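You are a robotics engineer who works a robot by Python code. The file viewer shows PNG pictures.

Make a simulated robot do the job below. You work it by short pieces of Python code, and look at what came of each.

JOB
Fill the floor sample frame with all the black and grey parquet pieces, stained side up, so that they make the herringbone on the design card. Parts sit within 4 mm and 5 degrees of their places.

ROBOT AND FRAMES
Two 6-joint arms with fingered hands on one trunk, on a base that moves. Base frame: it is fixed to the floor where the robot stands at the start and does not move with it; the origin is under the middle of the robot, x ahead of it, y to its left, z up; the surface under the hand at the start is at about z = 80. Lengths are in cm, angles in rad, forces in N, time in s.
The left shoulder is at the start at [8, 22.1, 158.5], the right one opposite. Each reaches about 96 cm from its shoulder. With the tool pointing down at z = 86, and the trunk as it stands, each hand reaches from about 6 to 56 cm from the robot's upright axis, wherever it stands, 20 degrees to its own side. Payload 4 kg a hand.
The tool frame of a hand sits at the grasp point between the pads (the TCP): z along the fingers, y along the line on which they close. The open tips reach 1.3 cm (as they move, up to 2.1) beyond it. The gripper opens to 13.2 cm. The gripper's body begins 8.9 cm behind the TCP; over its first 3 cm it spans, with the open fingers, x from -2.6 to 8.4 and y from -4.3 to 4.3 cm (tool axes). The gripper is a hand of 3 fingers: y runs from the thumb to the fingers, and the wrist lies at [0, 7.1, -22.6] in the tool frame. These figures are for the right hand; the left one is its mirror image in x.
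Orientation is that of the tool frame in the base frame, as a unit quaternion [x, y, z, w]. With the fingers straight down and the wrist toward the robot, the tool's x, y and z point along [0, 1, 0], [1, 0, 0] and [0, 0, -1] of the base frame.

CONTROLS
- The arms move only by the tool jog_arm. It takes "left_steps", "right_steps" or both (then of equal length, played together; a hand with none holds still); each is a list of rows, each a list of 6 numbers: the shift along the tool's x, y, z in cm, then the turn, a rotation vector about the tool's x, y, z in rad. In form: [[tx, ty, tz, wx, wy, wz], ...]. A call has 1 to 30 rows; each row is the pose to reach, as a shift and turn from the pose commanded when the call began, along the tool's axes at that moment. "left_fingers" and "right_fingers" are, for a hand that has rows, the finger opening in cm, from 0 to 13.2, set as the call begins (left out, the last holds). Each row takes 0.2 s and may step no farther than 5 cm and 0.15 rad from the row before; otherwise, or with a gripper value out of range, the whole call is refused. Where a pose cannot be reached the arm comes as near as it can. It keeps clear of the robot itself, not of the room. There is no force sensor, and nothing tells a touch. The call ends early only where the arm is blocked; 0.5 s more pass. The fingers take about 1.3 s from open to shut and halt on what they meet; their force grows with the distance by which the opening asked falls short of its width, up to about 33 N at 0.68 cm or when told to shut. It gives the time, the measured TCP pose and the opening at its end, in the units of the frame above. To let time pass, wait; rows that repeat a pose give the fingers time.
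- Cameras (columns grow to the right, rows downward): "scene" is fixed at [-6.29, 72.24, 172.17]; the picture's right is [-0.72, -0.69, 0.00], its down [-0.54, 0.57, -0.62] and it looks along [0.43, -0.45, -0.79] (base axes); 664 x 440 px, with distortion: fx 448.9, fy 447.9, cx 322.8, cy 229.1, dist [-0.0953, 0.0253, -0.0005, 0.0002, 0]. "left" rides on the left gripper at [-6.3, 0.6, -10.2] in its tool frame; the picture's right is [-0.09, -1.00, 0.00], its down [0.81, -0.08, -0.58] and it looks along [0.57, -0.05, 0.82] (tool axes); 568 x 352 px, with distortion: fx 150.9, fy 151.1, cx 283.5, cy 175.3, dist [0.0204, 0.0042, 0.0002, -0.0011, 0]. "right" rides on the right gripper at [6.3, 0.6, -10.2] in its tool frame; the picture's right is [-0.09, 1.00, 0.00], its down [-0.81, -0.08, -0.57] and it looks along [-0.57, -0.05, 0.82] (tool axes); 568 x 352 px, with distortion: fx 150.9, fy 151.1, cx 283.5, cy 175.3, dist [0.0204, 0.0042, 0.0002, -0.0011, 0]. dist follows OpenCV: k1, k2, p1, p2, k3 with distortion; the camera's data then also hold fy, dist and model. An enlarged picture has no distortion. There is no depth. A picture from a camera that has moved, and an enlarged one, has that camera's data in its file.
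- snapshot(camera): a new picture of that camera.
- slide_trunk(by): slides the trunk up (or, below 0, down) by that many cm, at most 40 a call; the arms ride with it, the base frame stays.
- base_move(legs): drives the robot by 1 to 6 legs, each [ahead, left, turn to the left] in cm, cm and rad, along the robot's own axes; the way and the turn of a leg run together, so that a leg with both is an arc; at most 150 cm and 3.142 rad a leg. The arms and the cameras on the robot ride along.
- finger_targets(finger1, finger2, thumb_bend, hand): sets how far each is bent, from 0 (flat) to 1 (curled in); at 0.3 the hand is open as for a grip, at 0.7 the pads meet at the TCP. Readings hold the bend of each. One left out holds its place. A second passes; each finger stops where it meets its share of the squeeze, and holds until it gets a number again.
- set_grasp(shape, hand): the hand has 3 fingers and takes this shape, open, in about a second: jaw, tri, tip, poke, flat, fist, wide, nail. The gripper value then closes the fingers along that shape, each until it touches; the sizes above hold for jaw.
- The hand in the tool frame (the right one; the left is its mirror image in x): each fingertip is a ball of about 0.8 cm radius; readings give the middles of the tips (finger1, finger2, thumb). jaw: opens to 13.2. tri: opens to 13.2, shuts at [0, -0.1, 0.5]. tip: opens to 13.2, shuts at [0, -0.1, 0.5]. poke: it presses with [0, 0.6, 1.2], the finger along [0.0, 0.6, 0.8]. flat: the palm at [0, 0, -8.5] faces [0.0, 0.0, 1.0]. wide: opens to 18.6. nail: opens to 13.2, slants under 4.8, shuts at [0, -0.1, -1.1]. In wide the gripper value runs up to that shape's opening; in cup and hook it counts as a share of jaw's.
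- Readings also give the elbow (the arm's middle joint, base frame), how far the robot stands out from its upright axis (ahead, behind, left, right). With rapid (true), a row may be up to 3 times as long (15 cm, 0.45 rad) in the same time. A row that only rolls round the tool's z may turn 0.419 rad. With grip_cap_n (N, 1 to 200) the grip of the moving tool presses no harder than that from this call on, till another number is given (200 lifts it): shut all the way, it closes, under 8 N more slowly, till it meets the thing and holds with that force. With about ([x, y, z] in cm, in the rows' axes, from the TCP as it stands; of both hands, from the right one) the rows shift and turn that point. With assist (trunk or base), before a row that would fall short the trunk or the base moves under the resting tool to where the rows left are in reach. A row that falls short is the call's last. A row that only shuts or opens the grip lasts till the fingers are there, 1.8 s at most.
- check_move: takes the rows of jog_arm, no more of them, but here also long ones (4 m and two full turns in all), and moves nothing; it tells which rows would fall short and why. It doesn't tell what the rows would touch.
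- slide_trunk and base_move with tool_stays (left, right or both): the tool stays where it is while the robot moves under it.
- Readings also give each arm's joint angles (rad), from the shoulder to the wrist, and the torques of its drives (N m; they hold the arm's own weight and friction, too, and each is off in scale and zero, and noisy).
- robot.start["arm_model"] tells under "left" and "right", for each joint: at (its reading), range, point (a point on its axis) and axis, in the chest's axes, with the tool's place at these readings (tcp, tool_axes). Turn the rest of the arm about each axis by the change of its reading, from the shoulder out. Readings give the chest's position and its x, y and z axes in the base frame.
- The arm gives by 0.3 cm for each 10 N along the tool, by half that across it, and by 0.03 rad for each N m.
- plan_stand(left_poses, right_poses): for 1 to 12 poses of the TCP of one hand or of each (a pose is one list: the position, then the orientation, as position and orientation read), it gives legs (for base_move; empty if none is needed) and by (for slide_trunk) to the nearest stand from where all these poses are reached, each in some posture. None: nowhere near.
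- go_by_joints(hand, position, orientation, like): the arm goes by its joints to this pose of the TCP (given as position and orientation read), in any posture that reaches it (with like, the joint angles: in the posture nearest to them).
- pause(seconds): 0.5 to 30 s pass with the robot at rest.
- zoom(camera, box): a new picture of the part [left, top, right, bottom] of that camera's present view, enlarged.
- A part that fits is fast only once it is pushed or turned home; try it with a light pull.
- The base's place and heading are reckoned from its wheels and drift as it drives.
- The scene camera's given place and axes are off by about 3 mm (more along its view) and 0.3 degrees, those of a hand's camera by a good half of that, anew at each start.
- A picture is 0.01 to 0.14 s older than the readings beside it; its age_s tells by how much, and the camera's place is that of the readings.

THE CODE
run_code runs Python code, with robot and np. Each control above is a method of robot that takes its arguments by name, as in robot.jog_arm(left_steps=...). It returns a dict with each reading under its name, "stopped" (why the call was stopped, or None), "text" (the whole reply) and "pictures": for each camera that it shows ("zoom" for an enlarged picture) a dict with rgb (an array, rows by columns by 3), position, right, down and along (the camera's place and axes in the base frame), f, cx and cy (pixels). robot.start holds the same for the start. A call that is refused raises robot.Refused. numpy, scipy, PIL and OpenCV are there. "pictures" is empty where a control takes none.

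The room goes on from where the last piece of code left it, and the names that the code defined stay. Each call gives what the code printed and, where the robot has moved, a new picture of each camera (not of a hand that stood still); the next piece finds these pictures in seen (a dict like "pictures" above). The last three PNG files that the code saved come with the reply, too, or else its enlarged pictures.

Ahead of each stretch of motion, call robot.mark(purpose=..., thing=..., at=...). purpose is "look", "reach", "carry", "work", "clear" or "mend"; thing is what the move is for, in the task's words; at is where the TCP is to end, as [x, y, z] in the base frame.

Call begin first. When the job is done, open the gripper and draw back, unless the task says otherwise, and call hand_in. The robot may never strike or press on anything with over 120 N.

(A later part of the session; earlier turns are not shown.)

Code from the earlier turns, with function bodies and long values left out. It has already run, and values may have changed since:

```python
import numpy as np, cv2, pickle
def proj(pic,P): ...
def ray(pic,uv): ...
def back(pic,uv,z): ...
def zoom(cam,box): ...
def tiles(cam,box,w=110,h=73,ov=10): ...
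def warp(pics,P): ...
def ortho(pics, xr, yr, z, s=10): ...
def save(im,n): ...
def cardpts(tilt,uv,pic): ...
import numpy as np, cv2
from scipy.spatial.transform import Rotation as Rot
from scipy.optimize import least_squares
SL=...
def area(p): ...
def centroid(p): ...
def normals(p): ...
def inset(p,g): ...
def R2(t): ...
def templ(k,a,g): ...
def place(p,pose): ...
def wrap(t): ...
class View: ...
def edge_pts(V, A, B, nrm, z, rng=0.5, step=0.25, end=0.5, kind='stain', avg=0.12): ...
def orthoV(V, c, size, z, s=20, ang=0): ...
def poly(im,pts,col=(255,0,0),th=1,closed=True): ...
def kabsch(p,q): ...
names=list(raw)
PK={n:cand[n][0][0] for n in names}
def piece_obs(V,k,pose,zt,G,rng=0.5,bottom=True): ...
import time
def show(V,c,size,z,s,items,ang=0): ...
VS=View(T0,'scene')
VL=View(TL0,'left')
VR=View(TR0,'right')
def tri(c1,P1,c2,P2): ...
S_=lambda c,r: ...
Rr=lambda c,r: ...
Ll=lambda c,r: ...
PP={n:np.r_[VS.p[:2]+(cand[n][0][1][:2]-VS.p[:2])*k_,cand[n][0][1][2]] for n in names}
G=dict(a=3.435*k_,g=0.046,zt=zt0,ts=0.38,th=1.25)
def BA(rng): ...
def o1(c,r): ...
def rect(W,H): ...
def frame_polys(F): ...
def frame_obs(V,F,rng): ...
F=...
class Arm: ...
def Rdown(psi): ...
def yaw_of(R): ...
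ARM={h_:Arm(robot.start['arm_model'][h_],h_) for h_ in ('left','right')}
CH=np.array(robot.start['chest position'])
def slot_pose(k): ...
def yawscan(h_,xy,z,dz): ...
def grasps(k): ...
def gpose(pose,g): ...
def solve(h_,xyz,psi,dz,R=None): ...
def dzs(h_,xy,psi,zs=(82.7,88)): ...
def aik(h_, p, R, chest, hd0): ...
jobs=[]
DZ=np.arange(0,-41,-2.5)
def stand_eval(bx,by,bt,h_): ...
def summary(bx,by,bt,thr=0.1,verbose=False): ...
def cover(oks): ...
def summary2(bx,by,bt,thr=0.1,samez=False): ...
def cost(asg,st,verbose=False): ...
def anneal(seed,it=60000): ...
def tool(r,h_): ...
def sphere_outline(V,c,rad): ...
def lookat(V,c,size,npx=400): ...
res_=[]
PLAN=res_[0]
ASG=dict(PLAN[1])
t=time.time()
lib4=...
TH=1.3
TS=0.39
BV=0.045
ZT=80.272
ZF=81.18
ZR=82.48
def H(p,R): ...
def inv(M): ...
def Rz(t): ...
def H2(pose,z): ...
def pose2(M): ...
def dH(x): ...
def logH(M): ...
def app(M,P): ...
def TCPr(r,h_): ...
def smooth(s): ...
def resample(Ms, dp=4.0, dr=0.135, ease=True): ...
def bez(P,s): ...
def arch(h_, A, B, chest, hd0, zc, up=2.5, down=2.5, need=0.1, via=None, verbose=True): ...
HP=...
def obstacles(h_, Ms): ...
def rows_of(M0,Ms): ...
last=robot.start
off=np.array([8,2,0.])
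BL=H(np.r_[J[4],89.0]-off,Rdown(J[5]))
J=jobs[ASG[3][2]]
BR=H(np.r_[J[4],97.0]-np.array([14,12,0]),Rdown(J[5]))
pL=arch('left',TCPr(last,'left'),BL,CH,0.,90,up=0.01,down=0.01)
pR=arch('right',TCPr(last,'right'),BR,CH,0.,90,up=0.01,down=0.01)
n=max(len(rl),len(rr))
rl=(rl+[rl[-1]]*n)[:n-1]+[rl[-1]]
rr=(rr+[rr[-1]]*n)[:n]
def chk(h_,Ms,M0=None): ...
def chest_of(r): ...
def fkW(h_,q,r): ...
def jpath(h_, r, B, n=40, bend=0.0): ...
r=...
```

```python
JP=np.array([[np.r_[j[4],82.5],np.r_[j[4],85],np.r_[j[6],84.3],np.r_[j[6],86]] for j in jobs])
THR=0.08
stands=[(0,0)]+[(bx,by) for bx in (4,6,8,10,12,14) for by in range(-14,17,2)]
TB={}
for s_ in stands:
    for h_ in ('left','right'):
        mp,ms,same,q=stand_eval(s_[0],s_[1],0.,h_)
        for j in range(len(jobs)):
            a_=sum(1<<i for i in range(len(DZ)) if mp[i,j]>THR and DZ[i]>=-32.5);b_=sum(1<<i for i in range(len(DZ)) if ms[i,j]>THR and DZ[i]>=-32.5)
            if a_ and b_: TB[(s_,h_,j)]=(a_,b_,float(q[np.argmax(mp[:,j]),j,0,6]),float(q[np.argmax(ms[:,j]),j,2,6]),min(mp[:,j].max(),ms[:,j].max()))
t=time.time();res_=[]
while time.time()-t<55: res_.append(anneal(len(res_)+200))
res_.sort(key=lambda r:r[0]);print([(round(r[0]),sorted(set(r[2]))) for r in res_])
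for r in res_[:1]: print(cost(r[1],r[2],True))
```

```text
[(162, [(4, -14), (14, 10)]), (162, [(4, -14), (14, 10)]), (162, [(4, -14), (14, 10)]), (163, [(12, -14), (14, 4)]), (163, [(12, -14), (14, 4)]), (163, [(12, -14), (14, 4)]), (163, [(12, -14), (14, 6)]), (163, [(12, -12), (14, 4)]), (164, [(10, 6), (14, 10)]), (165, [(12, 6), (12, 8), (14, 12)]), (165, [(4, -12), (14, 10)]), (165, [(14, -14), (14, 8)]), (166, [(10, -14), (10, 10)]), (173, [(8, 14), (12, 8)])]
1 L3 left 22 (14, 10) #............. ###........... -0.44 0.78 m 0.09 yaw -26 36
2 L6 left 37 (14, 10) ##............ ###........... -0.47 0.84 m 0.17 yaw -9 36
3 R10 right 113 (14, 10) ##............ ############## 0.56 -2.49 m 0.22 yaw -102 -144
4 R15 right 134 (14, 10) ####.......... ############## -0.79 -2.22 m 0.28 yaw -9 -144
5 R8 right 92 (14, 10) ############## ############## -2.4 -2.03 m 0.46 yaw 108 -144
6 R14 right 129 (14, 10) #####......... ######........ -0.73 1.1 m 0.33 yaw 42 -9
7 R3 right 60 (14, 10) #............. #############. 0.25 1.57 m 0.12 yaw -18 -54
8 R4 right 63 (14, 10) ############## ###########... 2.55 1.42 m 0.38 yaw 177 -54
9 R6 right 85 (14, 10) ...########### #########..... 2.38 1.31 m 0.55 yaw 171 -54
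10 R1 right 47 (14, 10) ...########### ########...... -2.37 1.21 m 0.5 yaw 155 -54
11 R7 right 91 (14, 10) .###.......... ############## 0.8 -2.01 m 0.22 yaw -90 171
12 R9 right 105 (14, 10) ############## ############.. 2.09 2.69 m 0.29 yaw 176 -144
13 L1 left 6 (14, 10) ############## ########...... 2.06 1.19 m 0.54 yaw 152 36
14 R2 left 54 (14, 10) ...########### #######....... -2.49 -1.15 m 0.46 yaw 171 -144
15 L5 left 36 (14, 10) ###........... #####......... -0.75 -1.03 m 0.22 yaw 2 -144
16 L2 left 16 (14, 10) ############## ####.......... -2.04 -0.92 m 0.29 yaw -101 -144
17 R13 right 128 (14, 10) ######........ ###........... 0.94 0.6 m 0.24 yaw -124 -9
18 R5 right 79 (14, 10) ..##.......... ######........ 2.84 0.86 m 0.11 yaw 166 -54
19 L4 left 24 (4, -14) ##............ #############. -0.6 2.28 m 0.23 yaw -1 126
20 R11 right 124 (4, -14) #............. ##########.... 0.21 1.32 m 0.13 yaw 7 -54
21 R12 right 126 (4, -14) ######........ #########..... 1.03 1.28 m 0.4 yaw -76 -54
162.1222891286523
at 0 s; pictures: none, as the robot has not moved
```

```python
seen_=set()
for r in res_:
    key=tuple(sorted(set(r[2])))
    if key in seen_ or len(key)>2 or key==((4,-14),(14,10)): continue
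    seen_.add(key)
    if len(seen_)<=5: print(cost(r[1],r[2],True))
```

```text
.. ##########.... 1.25 1.3 m 0.15 yaw 171 -54
11 R7 right 91 (14, 4) #####......... ############## 0.87 -1.94 m 0.3 yaw -90 171
12 L2 left 14 (14, 4) ############## ######........ -2.15 1.03 m 0.41 yaw -101 36
13 L1 left 6 (14, 4) ############## #######....... 1.96 1.13 m 0.45 yaw 152 36
14 R2 right 54 (14, 4) ############## #########..... -2.37 -2.74 m 0.24 yaw 171 -144
15 L5 left 36 (14, 4) ####.......... ######........ -0.82 -1.06 m 0.29 yaw 2 -144
16 R8 right 96 (14, 4) ############## ##########.... -2.23 -1.88 m 0.4 yaw 108 -144
17 R14 right 130 (14, 4) ##............ #####......... -0.39 0.87 m 0.18 yaw 42 -9
18 R11 right 123 (12, -14) #############. ##............ -2.32 -0.8 m 0.22 yaw -173 126
19 L4 left 24 (12, -14) ###........... ##########.... -0.74 2.48 m 0.24 yaw -1 126
20 R5 right 81 (12, -14) .############# ###########... -2.61 1.39 m 0.35 yaw 166 -54
21 R12 right 126 (12, -14) ######........ ##########.... 0.97 1.29 m 0.39 yaw -76 -54
162.7908642167793
1 L3 left 22 (14, 6) #............. ##............ -0.55 0.69 m 0.13 yaw -26 36
2 L6 left 37 (14, 6) ###........... ##............ -0.63 0.75 m 0.18 yaw -9 36
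3 R10 right 113 (14, 6) ##............ ############## 0.62 -2.4 m 0.2 yaw -102 -144
4 R1 right 45 (14, 6) ...########### #............. -2.33 0.43 m 0.17 yaw 155 36
5 R9 right 103 (14, 6) ############## #............. 2.13 0.53 m 0.15 yaw 176 36
6 R13 right 127 (14, 6) #######....... #######....... 1.0 1.14 m 0.44 yaw -124 -9
7 R3 right 60 (14, 6) ##............ #############. 0.32 1.65 m 0.11 yaw -18 -54
8 R4 right 63 (14, 6) ########...... ############.. 2.73 1.5 m 0.22 yaw 177 -54
9 R6 right 85 (14, 6) ..############ ##########.... 2.43 1.38 m 0.53 yaw 171 -54
10 R15 right 135 (14, 6) ##########.... #########..... 1.28 1.27 m 0.17 yaw 171 -54
11 R7 right 91 (14, 6) #####......... ############## 0.83 -1.98 m 0.3 yaw -90 171
12 L2 left 15 (14, 6) ..#........... ###########... 0.53 -1.38 m 0.12 yaw 79 -144
13 L5 left 32 (14, 6) ###........... #########..... -0.8 -1.3 m 0.26 yaw 2 -144
14 R2 left 54 (14, 6) ..############ #######....... -2.5 -1.19 m 0.45 yaw 171 -144
15 L1 left 11 (14, 6) ##............ #####......... -0.55 -1.05 m 0.21 yaw -28 -144
16 R8 right 96 (14, 6) ############## #########..... -2.27 -1.87 m 0.42 yaw 108 -144
17 R14 right 130 (14, 6) ###........... ####.......... -0.5 0.8 m 0.23 yaw 42 -9
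18 R11 right 123 (12, -14) #############. ##............ -2.32 -0.8 m 0.22 yaw -173 126
19 L4 left 24 (12, -14) ###........... ##########.... -0.74 2.48 m 0.24 yaw -1 126
20 R5 right 81 (12, -14) .############# ###########... -2.61 1.39 m 0.35 yaw 166 -54
21 R12 right 126 (12, -14) ######........ ##########.... 0.97 1.29 m 0.39 yaw -76 -54
162.85920754785735
1 L3 left 22 (14, 4) ##............ ##............ -0.6 0.65 m 0.15 yaw -26 36
2 L6 left 37 (14, 4) ###........... ##............ -0.7 0.7 m 0.16 yaw -9 36
3 R10 right 113 (14, 4) ##............ ############## 0.64 -2.36 m 0.19 yaw -102 -144
4 R1 right 45 (14, 4) ....########## ##............ -2.33 0.43 m 0.18 yaw 155 36
5 R11 right 117 (14, 4) ###########... ##............ 2.47 0.54 m 0.18 yaw -173 36
6 R13 right 127 (14, 4) ########...... #######....... 1.04 1.16 m 0.46 yaw -124 -9
7 R3 right 60 (14, 4) ##............ ############## 0.39 1.68 m 0.11 yaw -18 -54
8 R4 right 63 (14, 4) ###........... ############.. 2.82 1.54 m 0.14 yaw 177 -54
9 R6 right 85 (14, 4) .############# ###########... 2.43 1.41 m 0.52 yaw 171 -54
10 R15 right 135 (14, 4) ##########.... ##########.... 1.25 1.3 m 0.15 yaw 171 -54
11 R7 right 91 (14, 4) #####......... ############## 0.87 -1.94 m 0.3 yaw -90 171
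12 L2 left 15 (14, 4) ..#........... ###########... 0.49 -1.41 m 0.13 yaw 79 -144
13 L1 left 7 (14, 4) ###........... ##########.... -0.58 -1.32 m 0.19 yaw -28 -144
14 R2 left 54 (14, 4) ..############ ########...... -2.5 -1.21 m 0.42 yaw 171 -144
15 L5 left 36 (14, 4) ####.......... ######........ -0.82 -1.06 m 0.29 yaw 2 -144
16 R8 right 96 (14, 4) ############## ##########.... -2.23 -1.88 m 0.4 yaw 108 -144
17 R14 right 130 (14, 4) ##............ #####......... -0.39 0.87 m 0.18 yaw 42 -9
18 R9 right 109 (14, 4) ############## #####......... 2.2 -0.85 m 0.31 yaw 176 126
19 L4 left 24 (12, -12) ##............ ###########... -0.71 2.64 m 0.21 yaw -1 126
20 R5 right 81 (12, -12) .############# ##########.... -2.62 1.36 m 0.33 yaw 166 -54
21 R12 right 126 (12, -12) #####......... #########..... 0.9 1.26 m 0.35 yaw -76 -54
163.08037724722936
1 L3 left 22 (14, 10) #............. ###........... -0.44 0.78 m 0.09 yaw -26 36
2 L6 left 37 (14, 10) ##............ ###........... -0.47 0.84 m 0.17 yaw -9 36
3 R10 right 113 (14, 10) ##............ ############## 0.56 -2.49 m 0.22 yaw -102 -144
4 R15 right 134 (14, 10) ####.......... ############## -0.79 -2.22 m 0.28 yaw -9 -144
5 R8 right 92 (14, 10) ############## ############## -2.4 -2.03 m 0.46 yaw 108 -144
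6 R14 right 129 (14, 10) #####......... ######........ -0.73 1.1 m 0.33 yaw 42 -9
7 R3 right 60 (14, 10) #............. #############. 0.25 1.57 m 0.12 yaw -18 -54
8 R4 right 63 (14, 10) ############## ###########... 2.55 1.42 m 0.38 yaw 177 -54
9 R6 right 84 (14, 10) ...########### ######........ 2.38 -1.12 m 0.42 yaw 171 126
10 R1 right 47 (14, 10) ...########### ########...... -2.37 1.21 m 0.5 yaw 155 -54
11 R7 right 91 (14, 10) .###.......... ############## 0.8 -2.01 m 0.22 yaw -90 171
12 R11 right 119 (14, 10) ############.. ############.. 2.1 2.69 m 0.29 yaw -173 -144
13 L1 left 5 (14, 10) ############## #########..... 2.06 -1.24 m 0.57 yaw 152 -144
14 R2 left 54 (14, 10) ...########### #######....... -2.49 -1.15 m 0.46 yaw 171 -144
15 L5 left 35 (14, 10) ############## ###########... 1.6 1.4 m 0.63 yaw -178 36
16 L2 left 17 (14, 10) .##........... ############.. 0.57 1.52 m 0.18 yaw 79 36
17 R13 right 128 (14, 10) ######........ ###........... 0.94 0.6 m 0.24 yaw -124 -9
18 R5 right 79 (14, 10) ..##.......... ######........ 2.84 0.86 m 0.11 yaw 166 -54
19 L4 left 23 (10, 6) ##########.... #............. 2.27 0.08 m 0.13 yaw 179 -54
20 R9 right 110 (10, 6) #............. ####.......... -0.35 0.96 m 0.14 yaw -4 -54
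21 R12 right 126 (10, 6) #............. ####.......... 0.49 0.91 m 0.11 yaw -76 -54
164.00932306424406
1 L3 left 22 (14, 10) #............. ###........... -0.44 0.78 m 0.09 yaw -26 36
2 L6 left 38 (14, 10) #########..... #############. 1.39 -1.6 m 0.5 yaw 171 -144
3 R10 right 112 (14, 10) ############## #............. -2.0 0.26 m 0.11 yaw 78 36
4 R15 right 133 (14, 10) ###########... #............. 1.33 0.4 m 0.1 yaw 171 36
5 R11 right 117 (14, 10) ############.. #............. 2.1 0.51 m 0.11 yaw -173 36
6 R13 right 127 (14, 10) ######........ ######........ 0.94 1.1 m 0.38 yaw -124 -9
7 R3 right 60 (14, 10) #............. #############. 0.25 1.57 m 0.12 yaw -18 -54
8 R4 right 63 (14, 10) ############## ###########... 2.55 1.42 m 0.38 yaw 177 -54
9 R6 right 85 (14, 10) ...########### #########..... 2.38 1.31 m 0.55 yaw 171 -54
10 R1 right 47 (14, 10) ...########### ########...... -2.37 1.21 m 0.5 yaw 155 -54
11 R7 right 91 (14, 10) .###.......... ############## 0.8 -2.01 m 0.22 yaw -90 171
12 L2 left 14 (14, 10) ############## #######....... -2.04 1.16 m 0.43 yaw -101 36
13 L1 left 5 (14, 10) ############## #########..... 2.06 -1.24 m 0.57 yaw 152 -144
14 R2 left 54 (14, 10) ...########### #######....... -2.49 -1.15 m 0.46 yaw 171 -144
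15 L5 left 36 (14, 10) ###........... #####......... -0.75 -1.03 m 0.22 yaw 2 -144
16 R8 right 96 (14, 10) ############## #########..... -2.4 -1.87 m 0.45 yaw 108 -144
17 R14 right 130 (14, 10) #####......... ###........... -0.73 0.6 m 0.24 yaw 42 -9
18 R5 right 79 (14, 10) ..##.......... ######........ 2.84 0.86 m 0.11 yaw 166 -54
19 L4 left 24 (4, -12) ##............ #############. -0.58 2.38 m 0.21 yaw -1 126
20 R9 right 110 (4, -12) #............. #########..... 0.04 1.24 m 0.12 yaw -4 -54
21 R12 right 126 (4, -12) #####......... #########..... 0.98 1.2 m 0.36 yaw -76 -54
165.02828122938004
at 0 s; pictures: none, as the robot has not moved
```

```python
def tiltout(psi,hd,al): return Rot.from_rotvec(np.array([np.sin(hd),-np.cos(hd),0])*al).as_matrix()@Rdown(psi)
off=np.array([14,7,0.])
J=jobs[22];BL=H(np.r_[J[4],87.0]-off,tiltout(J[5],0.2,0.08))
J=jobs[113];BR=H(np.r_[J[4],89.0]-off,tiltout(J[5],-1.0,0.1))
pL,ql=jpath('left',last,BL,bend=0.05);pR,qr=jpath('right',last,BR,bend=0.05)
print(ql.round(2),qr.round(2),obstacles('left',pL),obstacles('right',pR))
def same_len(pa,pb):
    n=max(len(resample(pa)),len(resample(pb)));out=[]
    for p in (pa,pb):
        k=1.0
        while len(resample(p,4*k,0.135*k))<n:k*=0.98
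        r=resample(p,4*k,0.135*k);out.append(r)
    n=max(map(len,out));return [(r+[r[-1]]*n)[:n] for r in out]
rl,rr=same_len(pL,pR)
print(np.array([M[:3,3] for M in rl]).round(1)[::2].tolist(),np.array([M[:3,3] for M in rr]).round(1)[::2].tolist())
c=robot.check_move(left_steps=rows_of(TCPr(last,'left'),rl),right_steps=rows_of(TCPr(last,'right'),rr));print(c['text'])
if not any('short' in k for k in c):
    robot.mark(purpose='reach',thing='large grey corner triangle',at=BL[:3,3].tolist())
    r1=robot.jog_arm(left_steps=rows_of(TCPr(last,'left'),rl),right_steps=rows_of(TCPr(last,'right'),rr),left_fingers=5.8,right_fingers=6.7,grip_cap_n=10);last=r1
    print(r1['text']);print(logH(inv(BL)@TCPr(r1,'left')).round(3),logH(inv(BR)@TCPr(r1,'right')).round(3))
```

```text
[ 0.09 -0.09 -0.    1.45 -0.36 -1.88 -0.54] [ 1.12  0.06  0.    1.34  0.43 -1.86  0.66] (7.4, 12.7) (36.4, 5.3)
[[61.7, 25.8, 97.5], [59.1, 26.4, 94.0], [55.8, 26.9, 91.1], [51.9, 27.4, 89.0], [47.7, 27.8, 87.7], [43.4, 28.1, 86.9], [39.0, 28.3, 86.8], [36.1, 28.5, 87.0]] [[60.3, -32.1, 97.9], [57.3, -38.4, 95.4], [53.3, -43.7, 93.4], [48.4, -47.9, 91.7], [42.8, -50.9, 90.5], [37.0, -52.4, 89.6], [31.3, -52.7, 89.1], [27.8, -52.2, 89.0]]
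every row is in reach
left fingertips at the last pose, as now bent (base frame): [[42.1, 24.2, 87.1], [43.1, 26.4, 87.2], [29.2, 31.8, 86.2]]
right fingertips at the last pose, as now bent (base frame): [[27.3, -59.5, 89.1], [25.0, -59.0, 89.0], [29.2, -44.7, 88.1]]
t: 4.3
left_position: [35.96, 28.36, 87.15]
left_orientation: [0.846, 0.531, 0.041, 0.015]
left_grip_width: 5.73
left_shape: jaw
left_bend: [0.53, 0.53, 0.52]
left_fingertips: [[-1.26, 3.64, 0.51], [1.21, 3.55, 0.5], [-0.08, -3.8, 0.41]]
left_joint angles: [0.093, -0.11, 0.0, 1.477, -0.363, -1.883, -0.543]
left_joint torques: [-0.2, 5.67, 0.24, 9.23, -0.21, -0.42, 0.04]
left_elbow: [7.62, 22.02, 120.7]
right_position: [27.54, -52.06, 89.05]
right_orientation: [0.993, -0.105, 0.028, 0.038]
right_grip_width: 6.71
right_shape: jaw
right_bend: [0.5, 0.5, 0.5]
right_fingertips: [[1.16, 4.05, 0.55], [-1.19, 4.05, 0.67], [-0.05, -4.3, 0.43]]
right_joint angles: [1.121, 0.049, 0.0, 1.367, 0.435, -1.876, 0.667]
right_joint torques: [0.19, 8.92, 1.36, 6.61, 0.03, -0.18, -0.12]
right_elbow: [10.58, -26.92, 121.26]
left joints allow a turn about the tool's z of: [2.269, -3.665]
right joints allow a turn about the tool's z of: [2.269, -3.84]
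trunk travel left (down, up): [-83.8, 0.2]
robot x, y, heading: [-0.1, -0.19, 0.001]
stands out: [45.7, 29.0, 32.5, 63.5]
chest position: [0.09, -0.05, 158.57]
chest axes: [[1.0, 0.0, -0.0013], [0.0, 1.0, 0.0006], [0.0013, -0.0006, 1.0]]
[-0.165 -0.067 -0.163 -0.005  0.005 -0.001] [-0.24  -0.049 -0.071  0.001 -0.007  0.005]
at 4 s; pictures: scene, right, left
```

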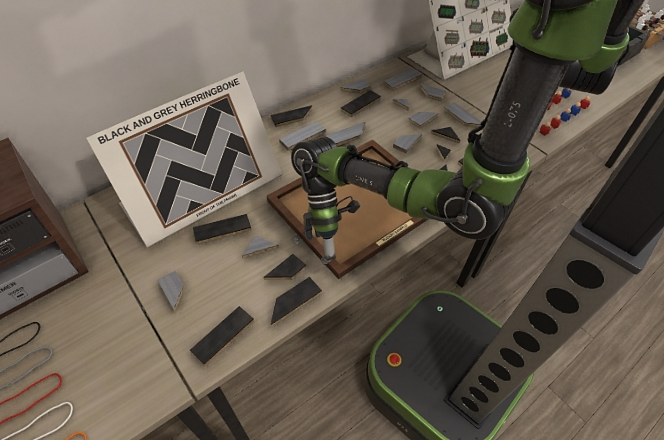

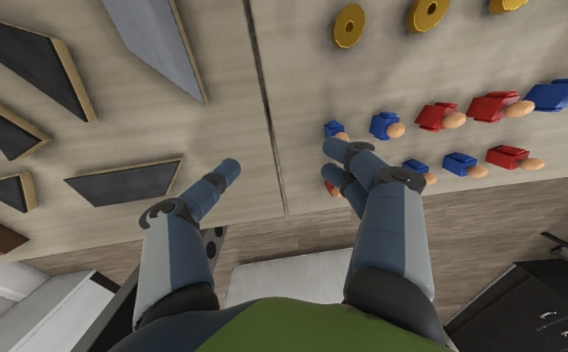

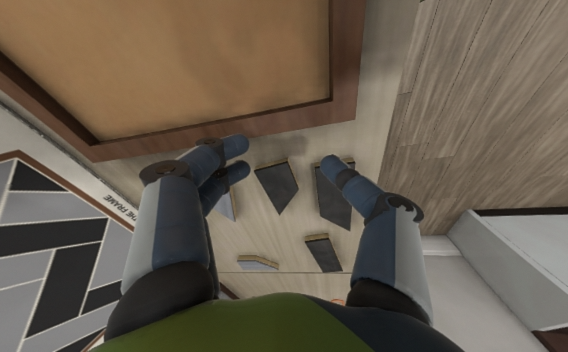

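```python
def CAMr(p):
    M=np.array([p['right'],p['down'],p['along']],float).T;U,_,Vt=np.linalg.svd(M);return H(p['position'],U@Vt)
for r in (robot.start,r1):
    for h_ in ('left','right'):
        X=inv(TCPr(r,h_))@CAMr(r['pictures'][h_] if h_ in r['pictures'] else seen[h_]);print(h_,logH(X).round(4))
print(r1['pictures'].keys())
TL1=tiles('left',[20,0,420,280],w=140,h=87);TR1=tiles('right',[0,0,260,230],w=140,h=87)
print(TL1[0]['position'],seen['left']['position'],TL1[-1]['position'])
save(zoom('scene',[110,70,280,240])['rgb'],'card.png')
```

```text
left [ -6.1955   0.4264 -10.2907  -0.4632   0.5046  -1.606 ]
right [  6.3755   0.6855 -10.27    -0.4618  -0.5081   1.6056]
left [ -6.2444   0.5535 -10.3853  -0.462    0.5074  -1.6068]
right [  6.1933   0.4166 -10.2627  -0.4628  -0.5038   1.6026]
dict_keys([])
[32.87 22.31 97.2 ] [32.87 22.31 97.2 ] [32.87 22.31 97.2 ]
at 4 s; pictures: card.png
```

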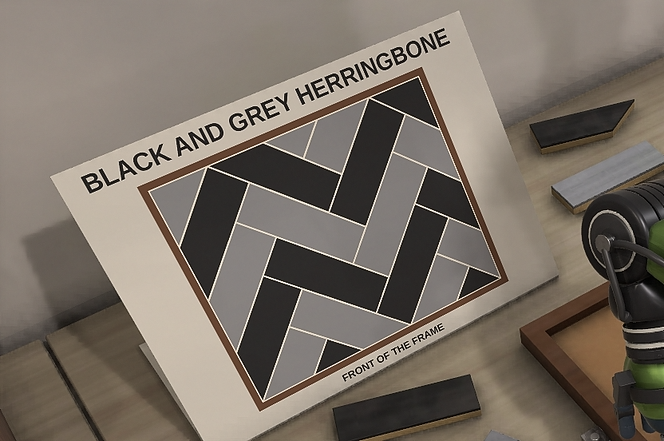

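```python
lib5=r'''
import copy
from scipy.ndimage import gaussian_filter1d as gf
A_=3.3945;G_=0.04
def tpl(k): return templ(k,A_,G_)
def getT(V): return H(V.p,V.R)
def setT(V,T): V.p=T[:3,3].copy();V.R=T[:3,:3].copy()
def localV(V,T):
    W=copy.copy(V);setT(W,inv(T)@getT(V));return W
class Obj:
    def __init__(s,k,T,name=''): s.k=k;s.T=np.array(T);s.name=name
    def prisms(s):
        if s.k: return [(tpl(s.k),-TH,0.)]
        w,h,r=F['W']/2,F['H']/2,F['rw'];b=lambda x0,x1,y0,y1:(np.array([(x0,y0),(x1,y0),(x1,y1),(x0,y1)]),-2.2,0.)
        return [b(-w-r,w+r,-h-r,-h),b(w,w+r,-h,h),b(-w-r,w+r,h,h+r),b(-w-r,-w,-h,h)]
    def poly(s,z=0.): p=tpl(s.k);return app(s.T,np.c_[p,np.full(len(p),z)])
def hit_prism(o,P0,P1,m=0.,mz=None,t1=1.0):
    a=app(inv(o.T),P0);b=app(inv(o.T),P1);d=b-a;out=np.zeros(len(b),bool);mz=m if mz is None else mz
    for p,z0,z1 in o.prisms():
        N=normals(p);n=np.r_[np.c_[N,np.zeros(len(N))],[[0,0,1],[0,0,-1]]];c=np.r_[(N*p).sum(1)+m,z1+mz,-z0]
        num=c-a@n.T;den=d@n.T;den=np.where(np.abs(den)<1e-9,1e-9,den);t=num/den
        lo=np.where(den<0,t,-1e9).max(1);hi=np.where(den>0,t,1e9).min(1)
        out|=(np.maximum(lo,0)<np.minimum(hi,t1))
    return out
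def hand_caps(T,tips,h_):
    caps=[]
    for tp in tips:
        tp=np.array(tp);sg=np.sign(tp[1]);kn=np.array([tp[0],sg*(4.75+0.28*abs(tp[1])),-3.6]);ba=np.array([tp[0],sg*3.4,-9.])
        caps+=[(tp,kn,1.15),(kn,ba,1.55)]
    caps.append((np.array([0,-3.,-11.]),np.array([0,3.,-11.]),3.0))
    return [(app(T,a),app(T,b),r) for a,b,r in caps]
def hit_caps(caps,P0,P1):
    out=np.zeros(len(P1),bool);d=P1-P0;L=np.linalg.norm(d,axis=1);d=d/L[:,None]
    for a,b,r in caps:
        for s in np.linspace(0,1,9):
            c=a+(b-a)*s-P0;t=np.clip(d@c,0,L);out|=np.linalg.norm(c-d*t[:,None],axis=1)<r
    return out
def profile_edges(W,A,e,n,z,ts,rng,fk,thr):
    ss=np.arange(-rng,rng+1e-6,0.01);aa=np.linspace(-0.1,0.1,5)
    P=A+(ts[:,None,None]+aa[None,:,None])[...,None]*e+ss[None,None,:,None]*n
    C,ok=W.sample(np.concatenate([P,np.full(P.shape[:-1]+(1,),z)],-1));C=C.mean(1);ok=ok.all((1,2));out=[]
    for i in np.where(ok)[0]:
        d=gf(fk[i](C[i]),2.5,order=1,mode='nearest');j=int(np.argmax(d))
        if j<3 or j>len(ss)-4 or d[j]<thr: continue
        lo=hi=j
        while lo>0 and d[lo]>0.5*d[j]: lo-=1
        while hi<len(d)-1 and d[hi]>0.5*d[j]: hi+=1
        wv=np.clip(d[lo:hi+1]-0.5*d[j],0,None);out.append(np.r_[A+ts[i]*e+(wv*ss[lo:hi+1]).sum()/wv.sum()*n,z])
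    return W.norm(np.array(out))[0] if out else np.zeros((0,2))
fK=lambda c:c.mean(1)+(c[:,0]-c[:,2]);fG=lambda c:(c[:,0]-c[:,2])*2.0;fUp=lambda c:c.mean(1);fDn=lambda c:-c.mean(1)
fRimOut=lambda c:c[:,1]*1.0-(c[:,0]-c[:,1]);fUp2=lambda c:c.mean(1)*2;fDn2=lambda c:-c.mean(1)*2
def detect(V,o,allo,caps=(),rng=0.3,step=0.25,maxd=200,thr=0.8):
    W=localV(V,o.T);obs=[];L_=[]
    if o.k:
        p=tpl(o.k);N=normals(p);col=SL[o.k][0]
        for i in range(len(p)):
            A,B,n=p[i],p[(i+1)%len(p)],N[i];d=W.p-np.r_[(A+B)/2,0];fac=d[:2]@n/d[2]
            if fac>0.06: L_.append((A,B,n,-TS,fK if col=='k' else fG,0.35,'near',i))
            elif fac<-1: L_.append((A-n*BV,B-n*BV,n,0.,None,0.35,'far',i))
            elif fac<0.02: L_.append((A,B,n,-BV,None,0.35,'far',i))
    else:
        pi_=rect(F['W'],F['H']);po=rect(F['W']+2*F['rw'],F['H']+2*F['rw']);N=normals(pi_)
        for i in range(4):
            A,B,n=pi_[i],pi_[(i+1)%4],N[i];d=W.p-np.r_[(A+B)/2,0];fac=-d[:2]@n/d[2]
            if fac>0.25: L_+=[(A,B,n,0.,fUp2,0.8,'in',i),(A,B,n,ZF-ZR,fDn,0.8,'floor',i)]
            elif fac<0: L_.append((A,B,n,0.,fDn,0.8,'in',i))
            A,B=po[i],po[(i+1)%4];d=W.p-np.r_[(A+B)/2,0];fac=d[:2]@n/d[2]
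            if fac<0: L_.append((A,B,n,0.,fRimOut,0.8,'out',i))
            elif fac>0.2: L_.append((A,B,n,0.,fDn2,0.8,'out',i))
    for A,B,n,z,fk,end,tag,i in L_:
        L=np.linalg.norm(B-A);e=(B-A)/L;ts=np.arange(end,L-end+1e-6,step if o.k else step*2)
        X=lambda s:app(o.T,np.c_[A+ts[:,None]*e+s*n,np.full(len(ts),z)])
        X0=X(0);keep=np.linalg.norm(X0-V.p,axis=1)<maxd;fks=[fk]*len(ts)
        if len(caps): keep&=~hit_caps(caps,V.p,X0)
        near=[q for q in allo if q is not o and (not q.k or np.linalg.norm(q.T[:2,3]-X0[:,:2],axis=1).min()<14 or q.T[2,3]>ZR+0.3)]
        for q in near: keep&=~hit_prism(q,V.p,X0,0.12+rng*0.6,0.1)
        if tag=='far':
            fks=[fK if col=='k' else fG]*len(ts)
            for q in near:
                if not q.k: continue
                hb=hit_prism(q,V.p,X(0.1),0.25,0.,t1=3.0)
                if not hb.any(): continue
                hi=hit_prism(q,V.p,X(0.1),-0.25,0.,t1=3.0)
                if SL[q.k][0]==col: keep&=~hb
                else:
                    keep&=~(hb&~hi)
                    for j in np.where(hi)[0]: fks[j]=fUp if col=='k' else fDn
        if tag=='floor' and not o.k:
            # hidden behind the near rim?
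            keep&=~hit_prism(o,V.p,X(-0.15),0.,0.,t1=0.97)
        idx=np.where(keep)[0]
        if len(idx)<3: continue
        pts=profile_edges(W,A,e,n,z,ts[idx],rng,[fks[j] for j in idx],thr)
        if len(pts)>=3: obs.append(dict(V=V,o=o,A=np.r_[A,z],e=np.r_[e,0],n=np.r_[n,0],pts=pts,tag=tag,i=i))
    return obs
def resid(ob,Tc,To):
    T=inv(To)@Tc;c=T[:3,3];d=np.c_[ob['pts'],np.ones(len(ob['pts']))]@T[:3,:3].T
    m=np.cross(ob['e'],d);m/=np.linalg.norm(m,axis=1)[:,None];m*=np.sign(m@ob['n'])[:,None]
    return m@(c-ob['A'])
def fit(views,objs,allo,free,rngs=(0.5,0.25,0.15),caps=None,maxd=None,sig=0.012,verbose=False):
    # free: list of (thing, sigma[6], prior pose or None); views move in world axes about their centre, objects about theirs
    gT=lambda t:getT(t) if isinstance(t,View) else t.T
    pri=[gT(t).copy() if p is None else p for t,s,p in free];S=np.array([s for t,s,p in free],float);act=S>0
    cur=lambda P,x:H(P[:3,3]+x[:3],Rot.from_rotvec(x[3:]).as_matrix()@P[:3,:3])
    x=np.array([np.r_[gT(t)[:3,3]-P[:3,3],Rot.from_matrix(gT(t)[:3,:3]@P[:3,:3].T).as_rotvec()] for (t,s,p),P in zip(free,pri)])*act
    ids={id(t):i for i,(t,s,p) in enumerate(free)}
    for rng in rngs:
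        O=[ob for V in views for o in objs for ob in detect(V,o,allo,getattr(V,'caps',()),rng,maxd=getattr(V,'maxd',200))]
        if not O: return None
        def res(v,split=False):
            X=np.zeros_like(x);X[act]=v*S[act];Ts=[cur(P,xx) for P,xx in zip(pri,X)];g=lambda t:Ts[ids[id(t)]] if id(t) in ids else gT(t)
            r=[resid(ob,g(ob['V']),g(ob['o'])) for ob in O]
            if split: return r
            r=np.concatenate(r);c=max(sig,rng*0.12 if rng>0.2 else sig)*1.5
            r=np.sign(r)*c*np.sqrt(np.log1p((r/c)**2))
            return np.r_[r/sig/3,v]
        R=least_squares(res,x[act]/S[act],method='lm',max_nfev=40*(act.sum()+1));x[act]=R.x*S[act]
        for (t,s,p),P,xx in zip(free,pri,x):
            if isinstance(t,View): setT(t,cur(P,xx))
            else: t.T=cur(P,xx)
    r=res(R.x,True)
    for ob,rr in zip(O,r): ob['r']=rr
    sd=np.zeros_like(x);sd[act]=np.sqrt(np.diag(np.linalg.inv(R.jac.T@R.jac)))*S[act]
    if verbose:
        for ob in O: print('  ',ob['V'].name,ob['o'].name,ob['tag'],ob['i'],len(ob['r']),'%.3f %.3f'%(np.median(ob['r']),np.median(np.abs(ob['r']-np.median(ob['r'])))))
    return dict(x=x,sd=sd,O=O,med=float(np.median(np.abs(np.concatenate(r)))),n=sum(map(len,r)))
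def draw(V,c,size,z,s,objs=(),O=(),ang=None):
    ang=F['t']+np.pi/2 if ang is None else ang
    im,px=orthoV(V,c,size,z,s,ang);pj=lambda X:px(V.p+(X-V.p)*((z-V.p[2])/(X[:,2]-V.p[2]))[:,None])
    for o in objs:
        if o.k: poly(im,pj(o.poly()),(255,40,40))
    for ob in O:
        if ob['V'] is not V: continue
        for q,r in zip(px(V.back(ob['pts'],z)),ob['r']): cv2.circle(im,(int(q[0]*16),int(q[1]*16)),22,(0,255,0) if abs(r)<0.03 else (255,0,255),-1,cv2.LINE_AA,4)
    return im
'''
open('lib5.py','w').write(lib5);exec(lib5)
FR=Obj(0,H2((F['x'],F['y'],F['t']),ZR),'frame')
PC={n:Obj(PK[n],H2(PP[n],ZT+TH),n) for n in names}
ALL=[FR]+list(PC.values())
VL1=View(TL1,'L1');VR1=View(TR1,'R1');VL1.set(VL.c);VR1.set(VR.c)
for V,r,h_ in ((VL,robot.start,'left'),(VR,robot.start,'right'),(VL1,r1,'left'),(VR1,r1,'right')):
    V.caps=hand_caps(TCPr(r,h_),r[h_+'_fingertips'],h_);V.maxd=45
    t=time.time();f=fit([V],ALL,ALL,[(V,[.3,.3,.3,.01,.01,.01],None)],verbose=(V is VL1))
    print(V.name,f['med'],f['n'],'mount',logH(inv(H(V.p0,V.R0))@getT(V)).round(4),'in tool',logH(inv(TCPr(r,h_))@getT(V)).round(3),f['sd'].round(4),round(time.time()-t,1))
    if V is VL1: save(draw(V,(42,28),(40,44),ZR,22,(),f['O']),'o1.png')
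    if V is VR1: save(draw(V,(38,-35),(34,40),ZT+TH,22,(),f['O']),'o2.png')
```

```text
left 0.0036213127303694435 434 mount [-0.1034 -0.0089 -0.0723 -0.0021 -0.0033  0.0006] in tool [ -6.235   0.534 -10.345  -0.467   0.504  -1.604] [[0.0251 0.0206 0.0239 0.0007 0.0007 0.0004]] 1.7
right 0.0024072283306542422 1027 mount [-0.0437 -0.0672  0.0196 -0.0026  0.0001  0.0001] in tool [  6.423   0.646 -10.215  -0.464  -0.51    1.605] [[0.0088 0.0083 0.0053 0.0003 0.0002 0.0001]] 1.8
   L1 frame out 0 13 -0.007 0.002
   L1 frame in 2 11 -0.020 0.000
   L1 frame floor 2 14 0.053 0.001
   L1 frame out 2 13 0.002 0.001
   L1 frame out 3 31 -0.005 0.002
   L1 L2 near 0 22 -0.000 0.001
   L1 L2 near 1 17 0.003 0.002
   L1 L2 far 2 4 0.002 0.003
   L1 L3 far 0 12 0.000 0.001
   L1 L3 near 1 25 -0.000 0.001
   L1 L4 far 0 36 -0.000 0.002
   L1 L4 far 1 24 0.004 0.001
   L1 L4 near 2 17 -0.000 0.001
   L1 L4 near 3 17 -0.007 0.000
   L1 L5 near 0 55 -0.002 0.002
   L1 L5 near 1 17 -0.007 0.001
   L1 L5 far 2 55 -0.002 0.002
   L1 L5 far 3 13 -0.001 0.004
   L1 L6 far 0 23 -0.005 0.003
L1 0.0028817347697629734 419 mount [-0.0012 -0.01    0.084  -0.0009 -0.0038  0.0023] in tool [ -6.204   0.551 -10.311  -0.465   0.506  -1.603] [[0.0105 0.0081 0.0122 0.0003 0.0005 0.0002]] 1.0
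R1 0.0024118119946985785 324 mount [ 3.996e-01 -1.970e-02 -1.414e-01 -3.600e-03 -1.600e-03  3.000e-04] in tool [  6.255   0.823 -10.368  -0.464  -0.508   1.603] [[0.028  0.0114 0.0253 0.0008 0.0011 0.0005]] 0.9
at 4 s; pictures: o1.png, o2.png
```

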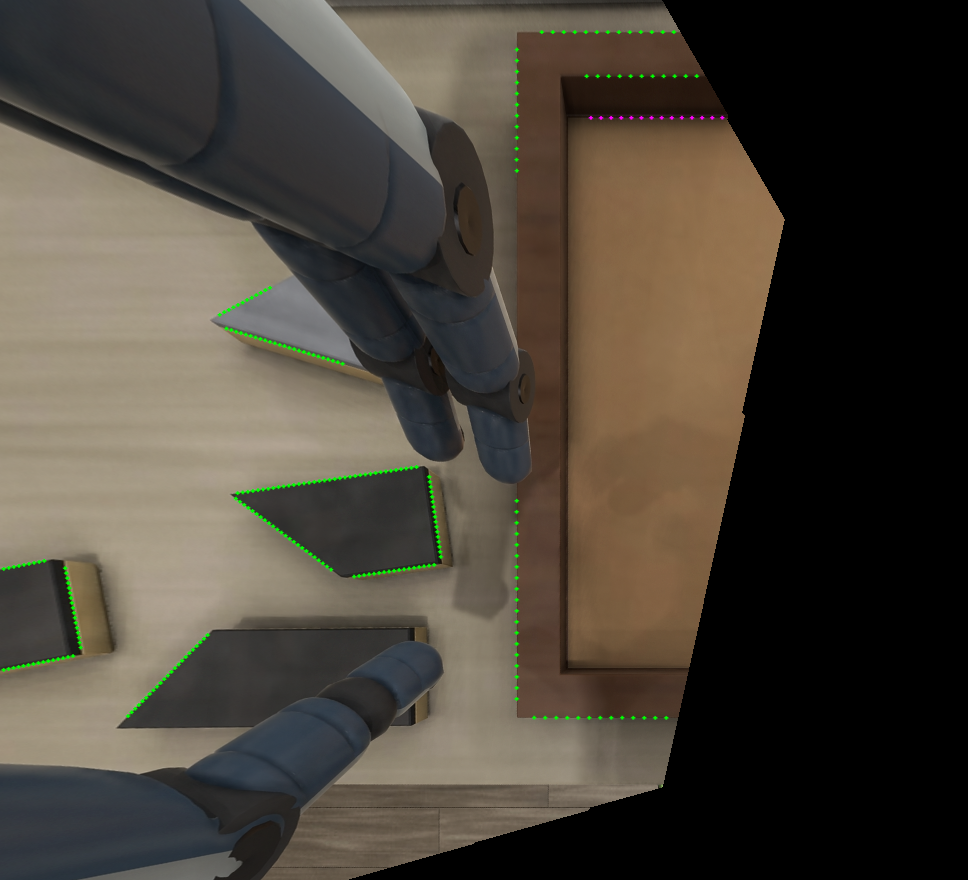

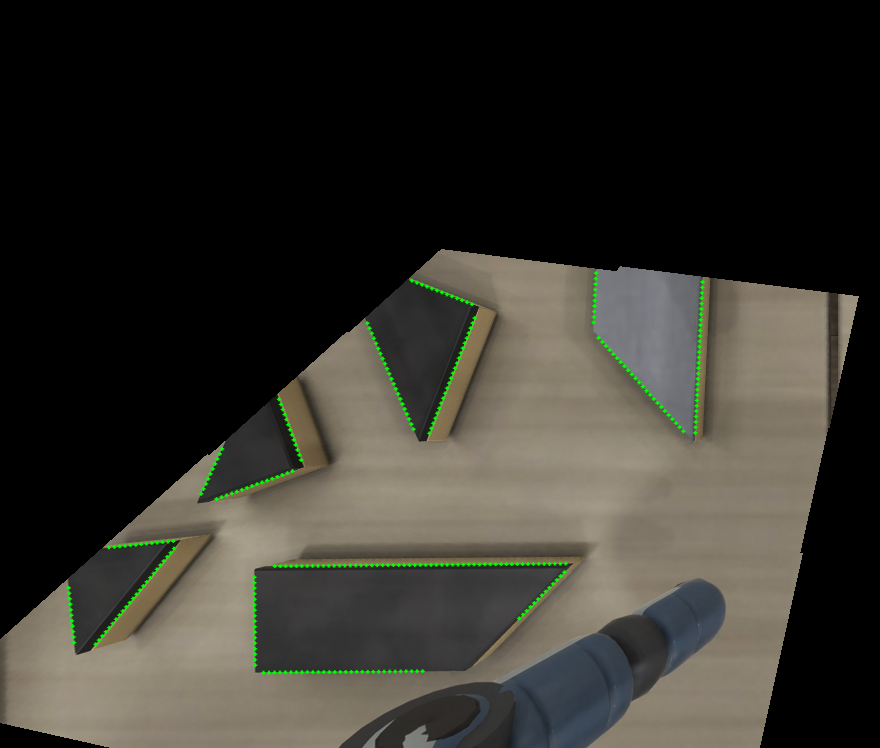

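```python
ims=[]
for h_,V in (('left',VL1),('right',VR1)):
    T=TCPr(r1,h_);row=[]
    Vt=View(tiles(h_,[190,115,380,215],w=95,h=59));setT(Vt,getT(V))
    if h_=='left':VtL=Vt
    else: VtR=Vt
    for tp in r1[h_+'_fingertips']:
        c=app(T,tp);im,px=lookat(Vt,c,4.0);poly(im,px(sphere_outline(Vt,c,0.8)));row.append(im)
    ims.append(np.hstack(row))
save(np.vstack(ims),'o1.png')
Vs_=View(tiles('scene',[290,190,370,275]));setT(Vs_,getT(VS));T=TCPr(r1,'left')
im,px=lookat(Vs_,T[:3,3]+[0,0,3],20,900)
for tp in r1['left_fingertips']: poly(im,px(sphere_outline(Vs_,app(T,tp),0.8)))
save(im,'o2.png')
```

```text
at 4 s; pictures: o1.png, o2.png
```

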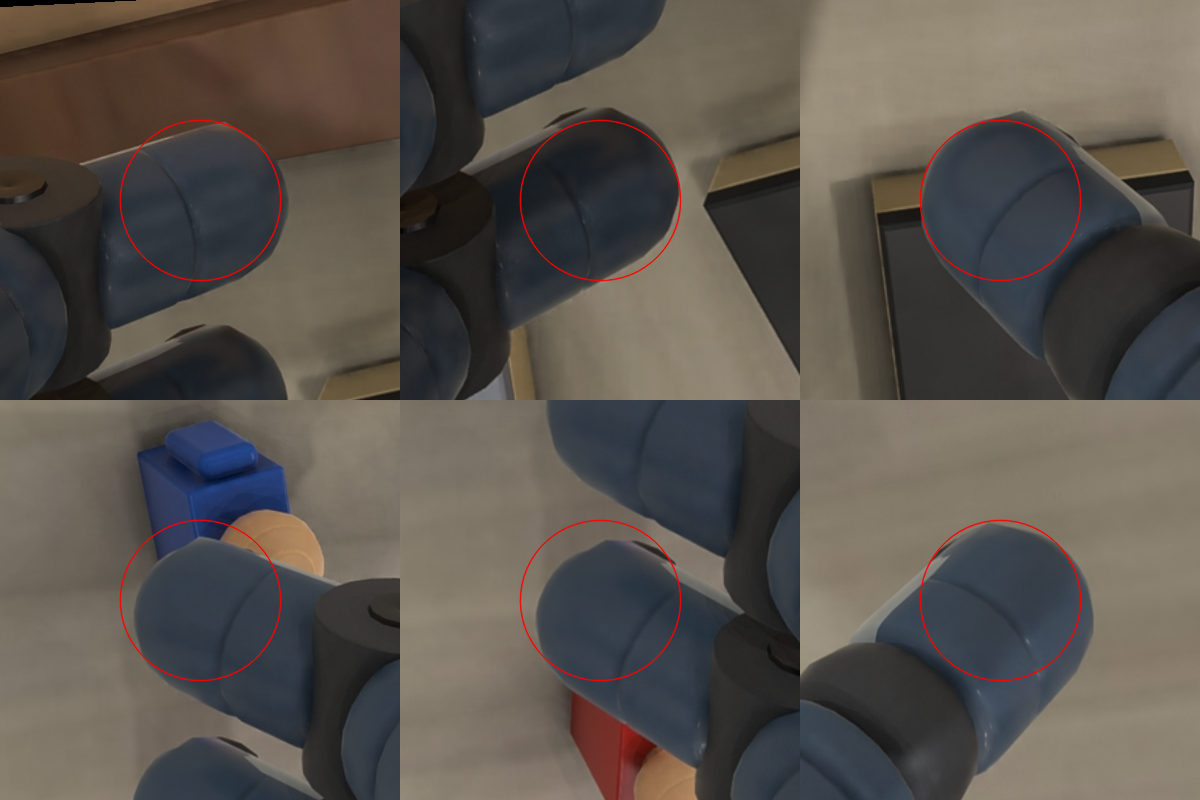

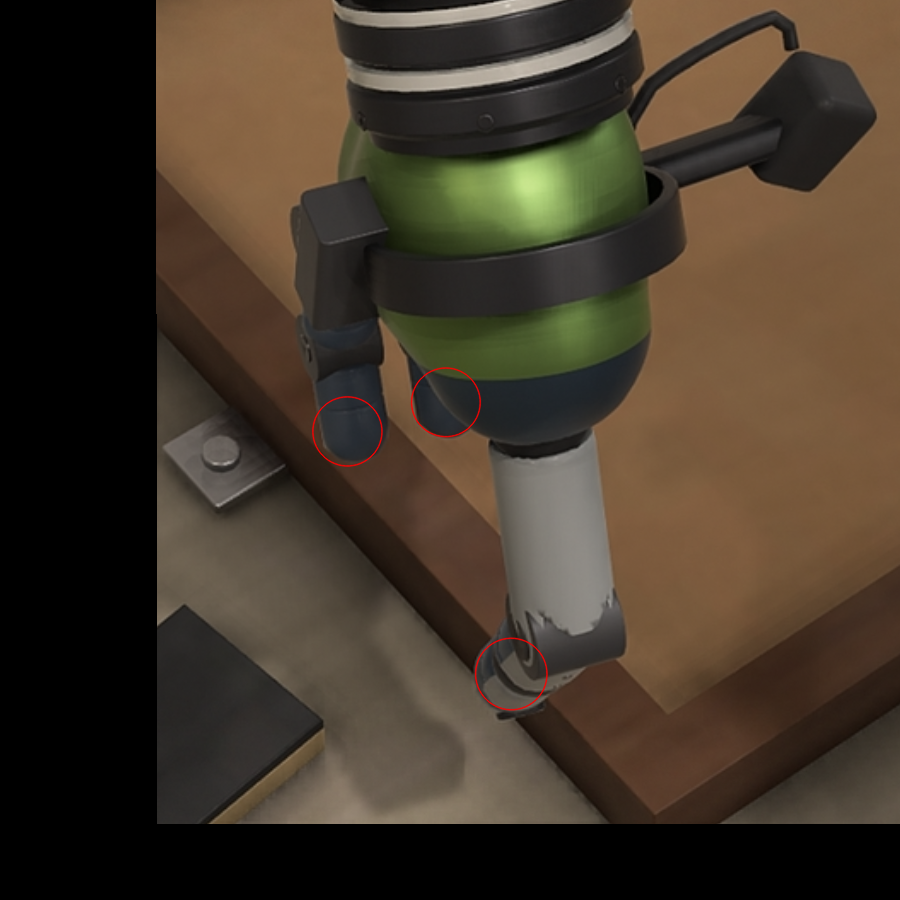

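```python
lib6=r'''
def grab(h_,box=None,w=140,h=87):
    box=box or [70,0,500,270]
    V=View(tiles(h_,box,w=w,h=h,ov=6),h_)
    V.read=TCPr(last,h_);V.tips=np.array(last[h_+'_fingertips']);V.maxd=42
    setT(V,DR[h_]@V.read@MX[h_]);V.caps=hand_caps(DR[h_]@V.read,V.tips,h_);V.prior=getT(V);return V
def recaps(V): V.caps=hand_caps(getT(V)@inv(MX[V.name]),V.tips,V.name)
def world_objs(): return [FR]+[o for o in PC.values() if not getattr(o,'held',False)]
def locate(V,coarse=False,skip=(),verbose=False):
    allo=[FR]+list(PC.values());objs=[o for o in world_objs() if o not in skip]
    s=0.8 if coarse else 0.2
    f=fit([V],objs,allo,[(V,[s,s,0.12,.003,.003,0.015 if coarse else 0.004],V.prior)],rngs=(0.9,0.5,0.25,0.15) if coarse else (0.35,0.2,0.15),verbose=verbose)
    recaps(V);V.tool=getT(V)@inv(MX[V.name]);V.f=f
    d=V.tool[:3,3]-V.read[:3,3];w=Rot.from_matrix(V.tool[:3,:3]@V.read[:3,:3].T).as_rotvec()
    print('locate',V.name,'n',f['n'],'med %.3f'%f['med'],'sd',f['sd'][0].round(4),'world-read',d.round(3),w.round(4))
    LOG.append((V.name,STAND,V.read.copy(),getT(V),f['sd'][0]))
    return f
'''
open('lib6.py','w').write(lib6);exec(lib6)
def meanT(Ts): return H(np.mean([T[:3,3] for T in Ts],0),Rot.from_matrix(np.array([T[:3,:3] for T in Ts])).mean().as_matrix())
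MX={'left':meanT([inv(TCPr(robot.start,'left'))@getT(VL),inv(TCPr(r1,'left'))@getT(VL1)]),'right':meanT([inv(TCPr(robot.start,'right'))@getT(VR),inv(TCPr(r1,'right'))@getT(VR1)])}
LOG=[('left',0,TCPr(robot.start,'left'),getT(VL),None),('left',0,TCPr(r1,'left'),getT(VL1),None),('right',0,TCPr(robot.start,'right'),getT(VR),None),('right',0,TCPr(r1,'right'),getT(VR1),None)]
DR={'left':np.eye(4),'right':np.eye(4)};STAND=1
src=open('lib5.py').read().replace("L_+=[(A,B,n,0.,fUp2,0.8,'in',i),(A,B,n,ZF-ZR,fDn,0.8,'floor',i)]","L_+=[(A,B,n,0.,fUp2,0.8,'in',i)]");open('lib5.py','w').write(src)
exec(src[src.index('def detect'):src.index('def resid')])
robot.mark(purpose='reach',thing='large grey corner triangle',at=[50.1,35.5,87])
last=robot.base_move(legs=[[14.1,7.1,0]]);print(last['text'])
V=grab('left');f=locate(V,True,verbose=True)
save(draw(V,(48,32),(36,44),ZR,22,(),f['O']),'o1.png')
```

```text
t: 6.6
left_position: [49.68, 35.47, 87.15]
left_orientation: [0.847, 0.53, 0.038, 0.015]
left_grip_width: 5.73
left_shape: jaw
left_bend: [0.53, 0.53, 0.52]
left_fingertips: [[-1.26, 3.64, 0.51], [1.22, 3.67, 0.58], [-0.08, -3.8, 0.41]]
left_joint angles: [0.096, -0.11, 0.0, 1.475, -0.363, -1.885, -0.548]
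left_joint torques: [-0.77, 6.59, 0.24, 8.55, -0.11, -0.33, 0.1]
left_elbow: [21.55, 28.99, 120.65]
right_position: [41.26, -45.03, 89.07]
right_orientation: [0.993, -0.106, 0.03, 0.037]
right_grip_width: 6.71
right_shape: jaw
right_bend: [0.5, 0.5, 0.5]
right_fingertips: [[1.16, 4.05, 0.55], [-1.19, 4.05, 0.67], [-0.05, -4.3, 0.43]]
right_joint angles: [1.122, 0.049, 0.0, 1.365, 0.435, -1.874, 0.665]
right_joint torques: [-0.8, 9.39, 1.49, 5.85, 0.2, -0.1, -0.04]
right_elbow: [24.11, -19.93, 121.17]
trunk travel left (down, up): [-83.8, 0.2]
robot x, y, heading: [13.97, 7.33, -0.004]
stands out: [45.7, 29.0, 32.6, 63.5]
chest position: [13.94, 6.74, 158.36]
chest axes: [[1.0, -0.002, -0.0002], [0.002, 1.0, 0.001], [0.0002, -0.001, 1.0]]
   left frame out 3 18 -0.020 0.002
   left L1 near 0 21 0.002 0.001
   left L1 near 1 14 -0.004 0.000
   left L1 far 2 6 -0.006 0.001
   left L1 far 3 12 -0.003 0.001
   left L2 near 0 24 -0.002 0.003
   left L2 near 1 17 -0.002 0.001
   left L2 far 2 17 0.008 0.005
   left L2 far 3 36 -0.003 0.002
   left L3 far 0 24 0.005 0.001
   left L3 far 1 35 0.012 0.002
   left L3 near 2 24 0.001 0.000
   left L4 near 0 36 0.007 0.003
   left L4 far 1 24 0.001 0.001
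   left L4 far 2 17 0.000 0.002
   left L4 near 3 17 -0.003 0.000
   left L5 far 0 11 0.002 0.001
   left L5 near 1 3 -0.002 0.000
   left L6 near 0 24 -0.006 0.004
   left L6 far 1 24 0.007 0.002
   left L6 near 2 3 -0.004 0.000
   left L6 near 3 36 0.007 0.003
locate left n 443 med 0.004 sd [0.0112 0.0071 0.0084 0.0004 0.0005 0.0003] world-read [ 0.136 -0.028 -0.002] [ 0.0011 -0.002   0.0048]
at 7 s; pictures: scene, right, left, o1.png
```

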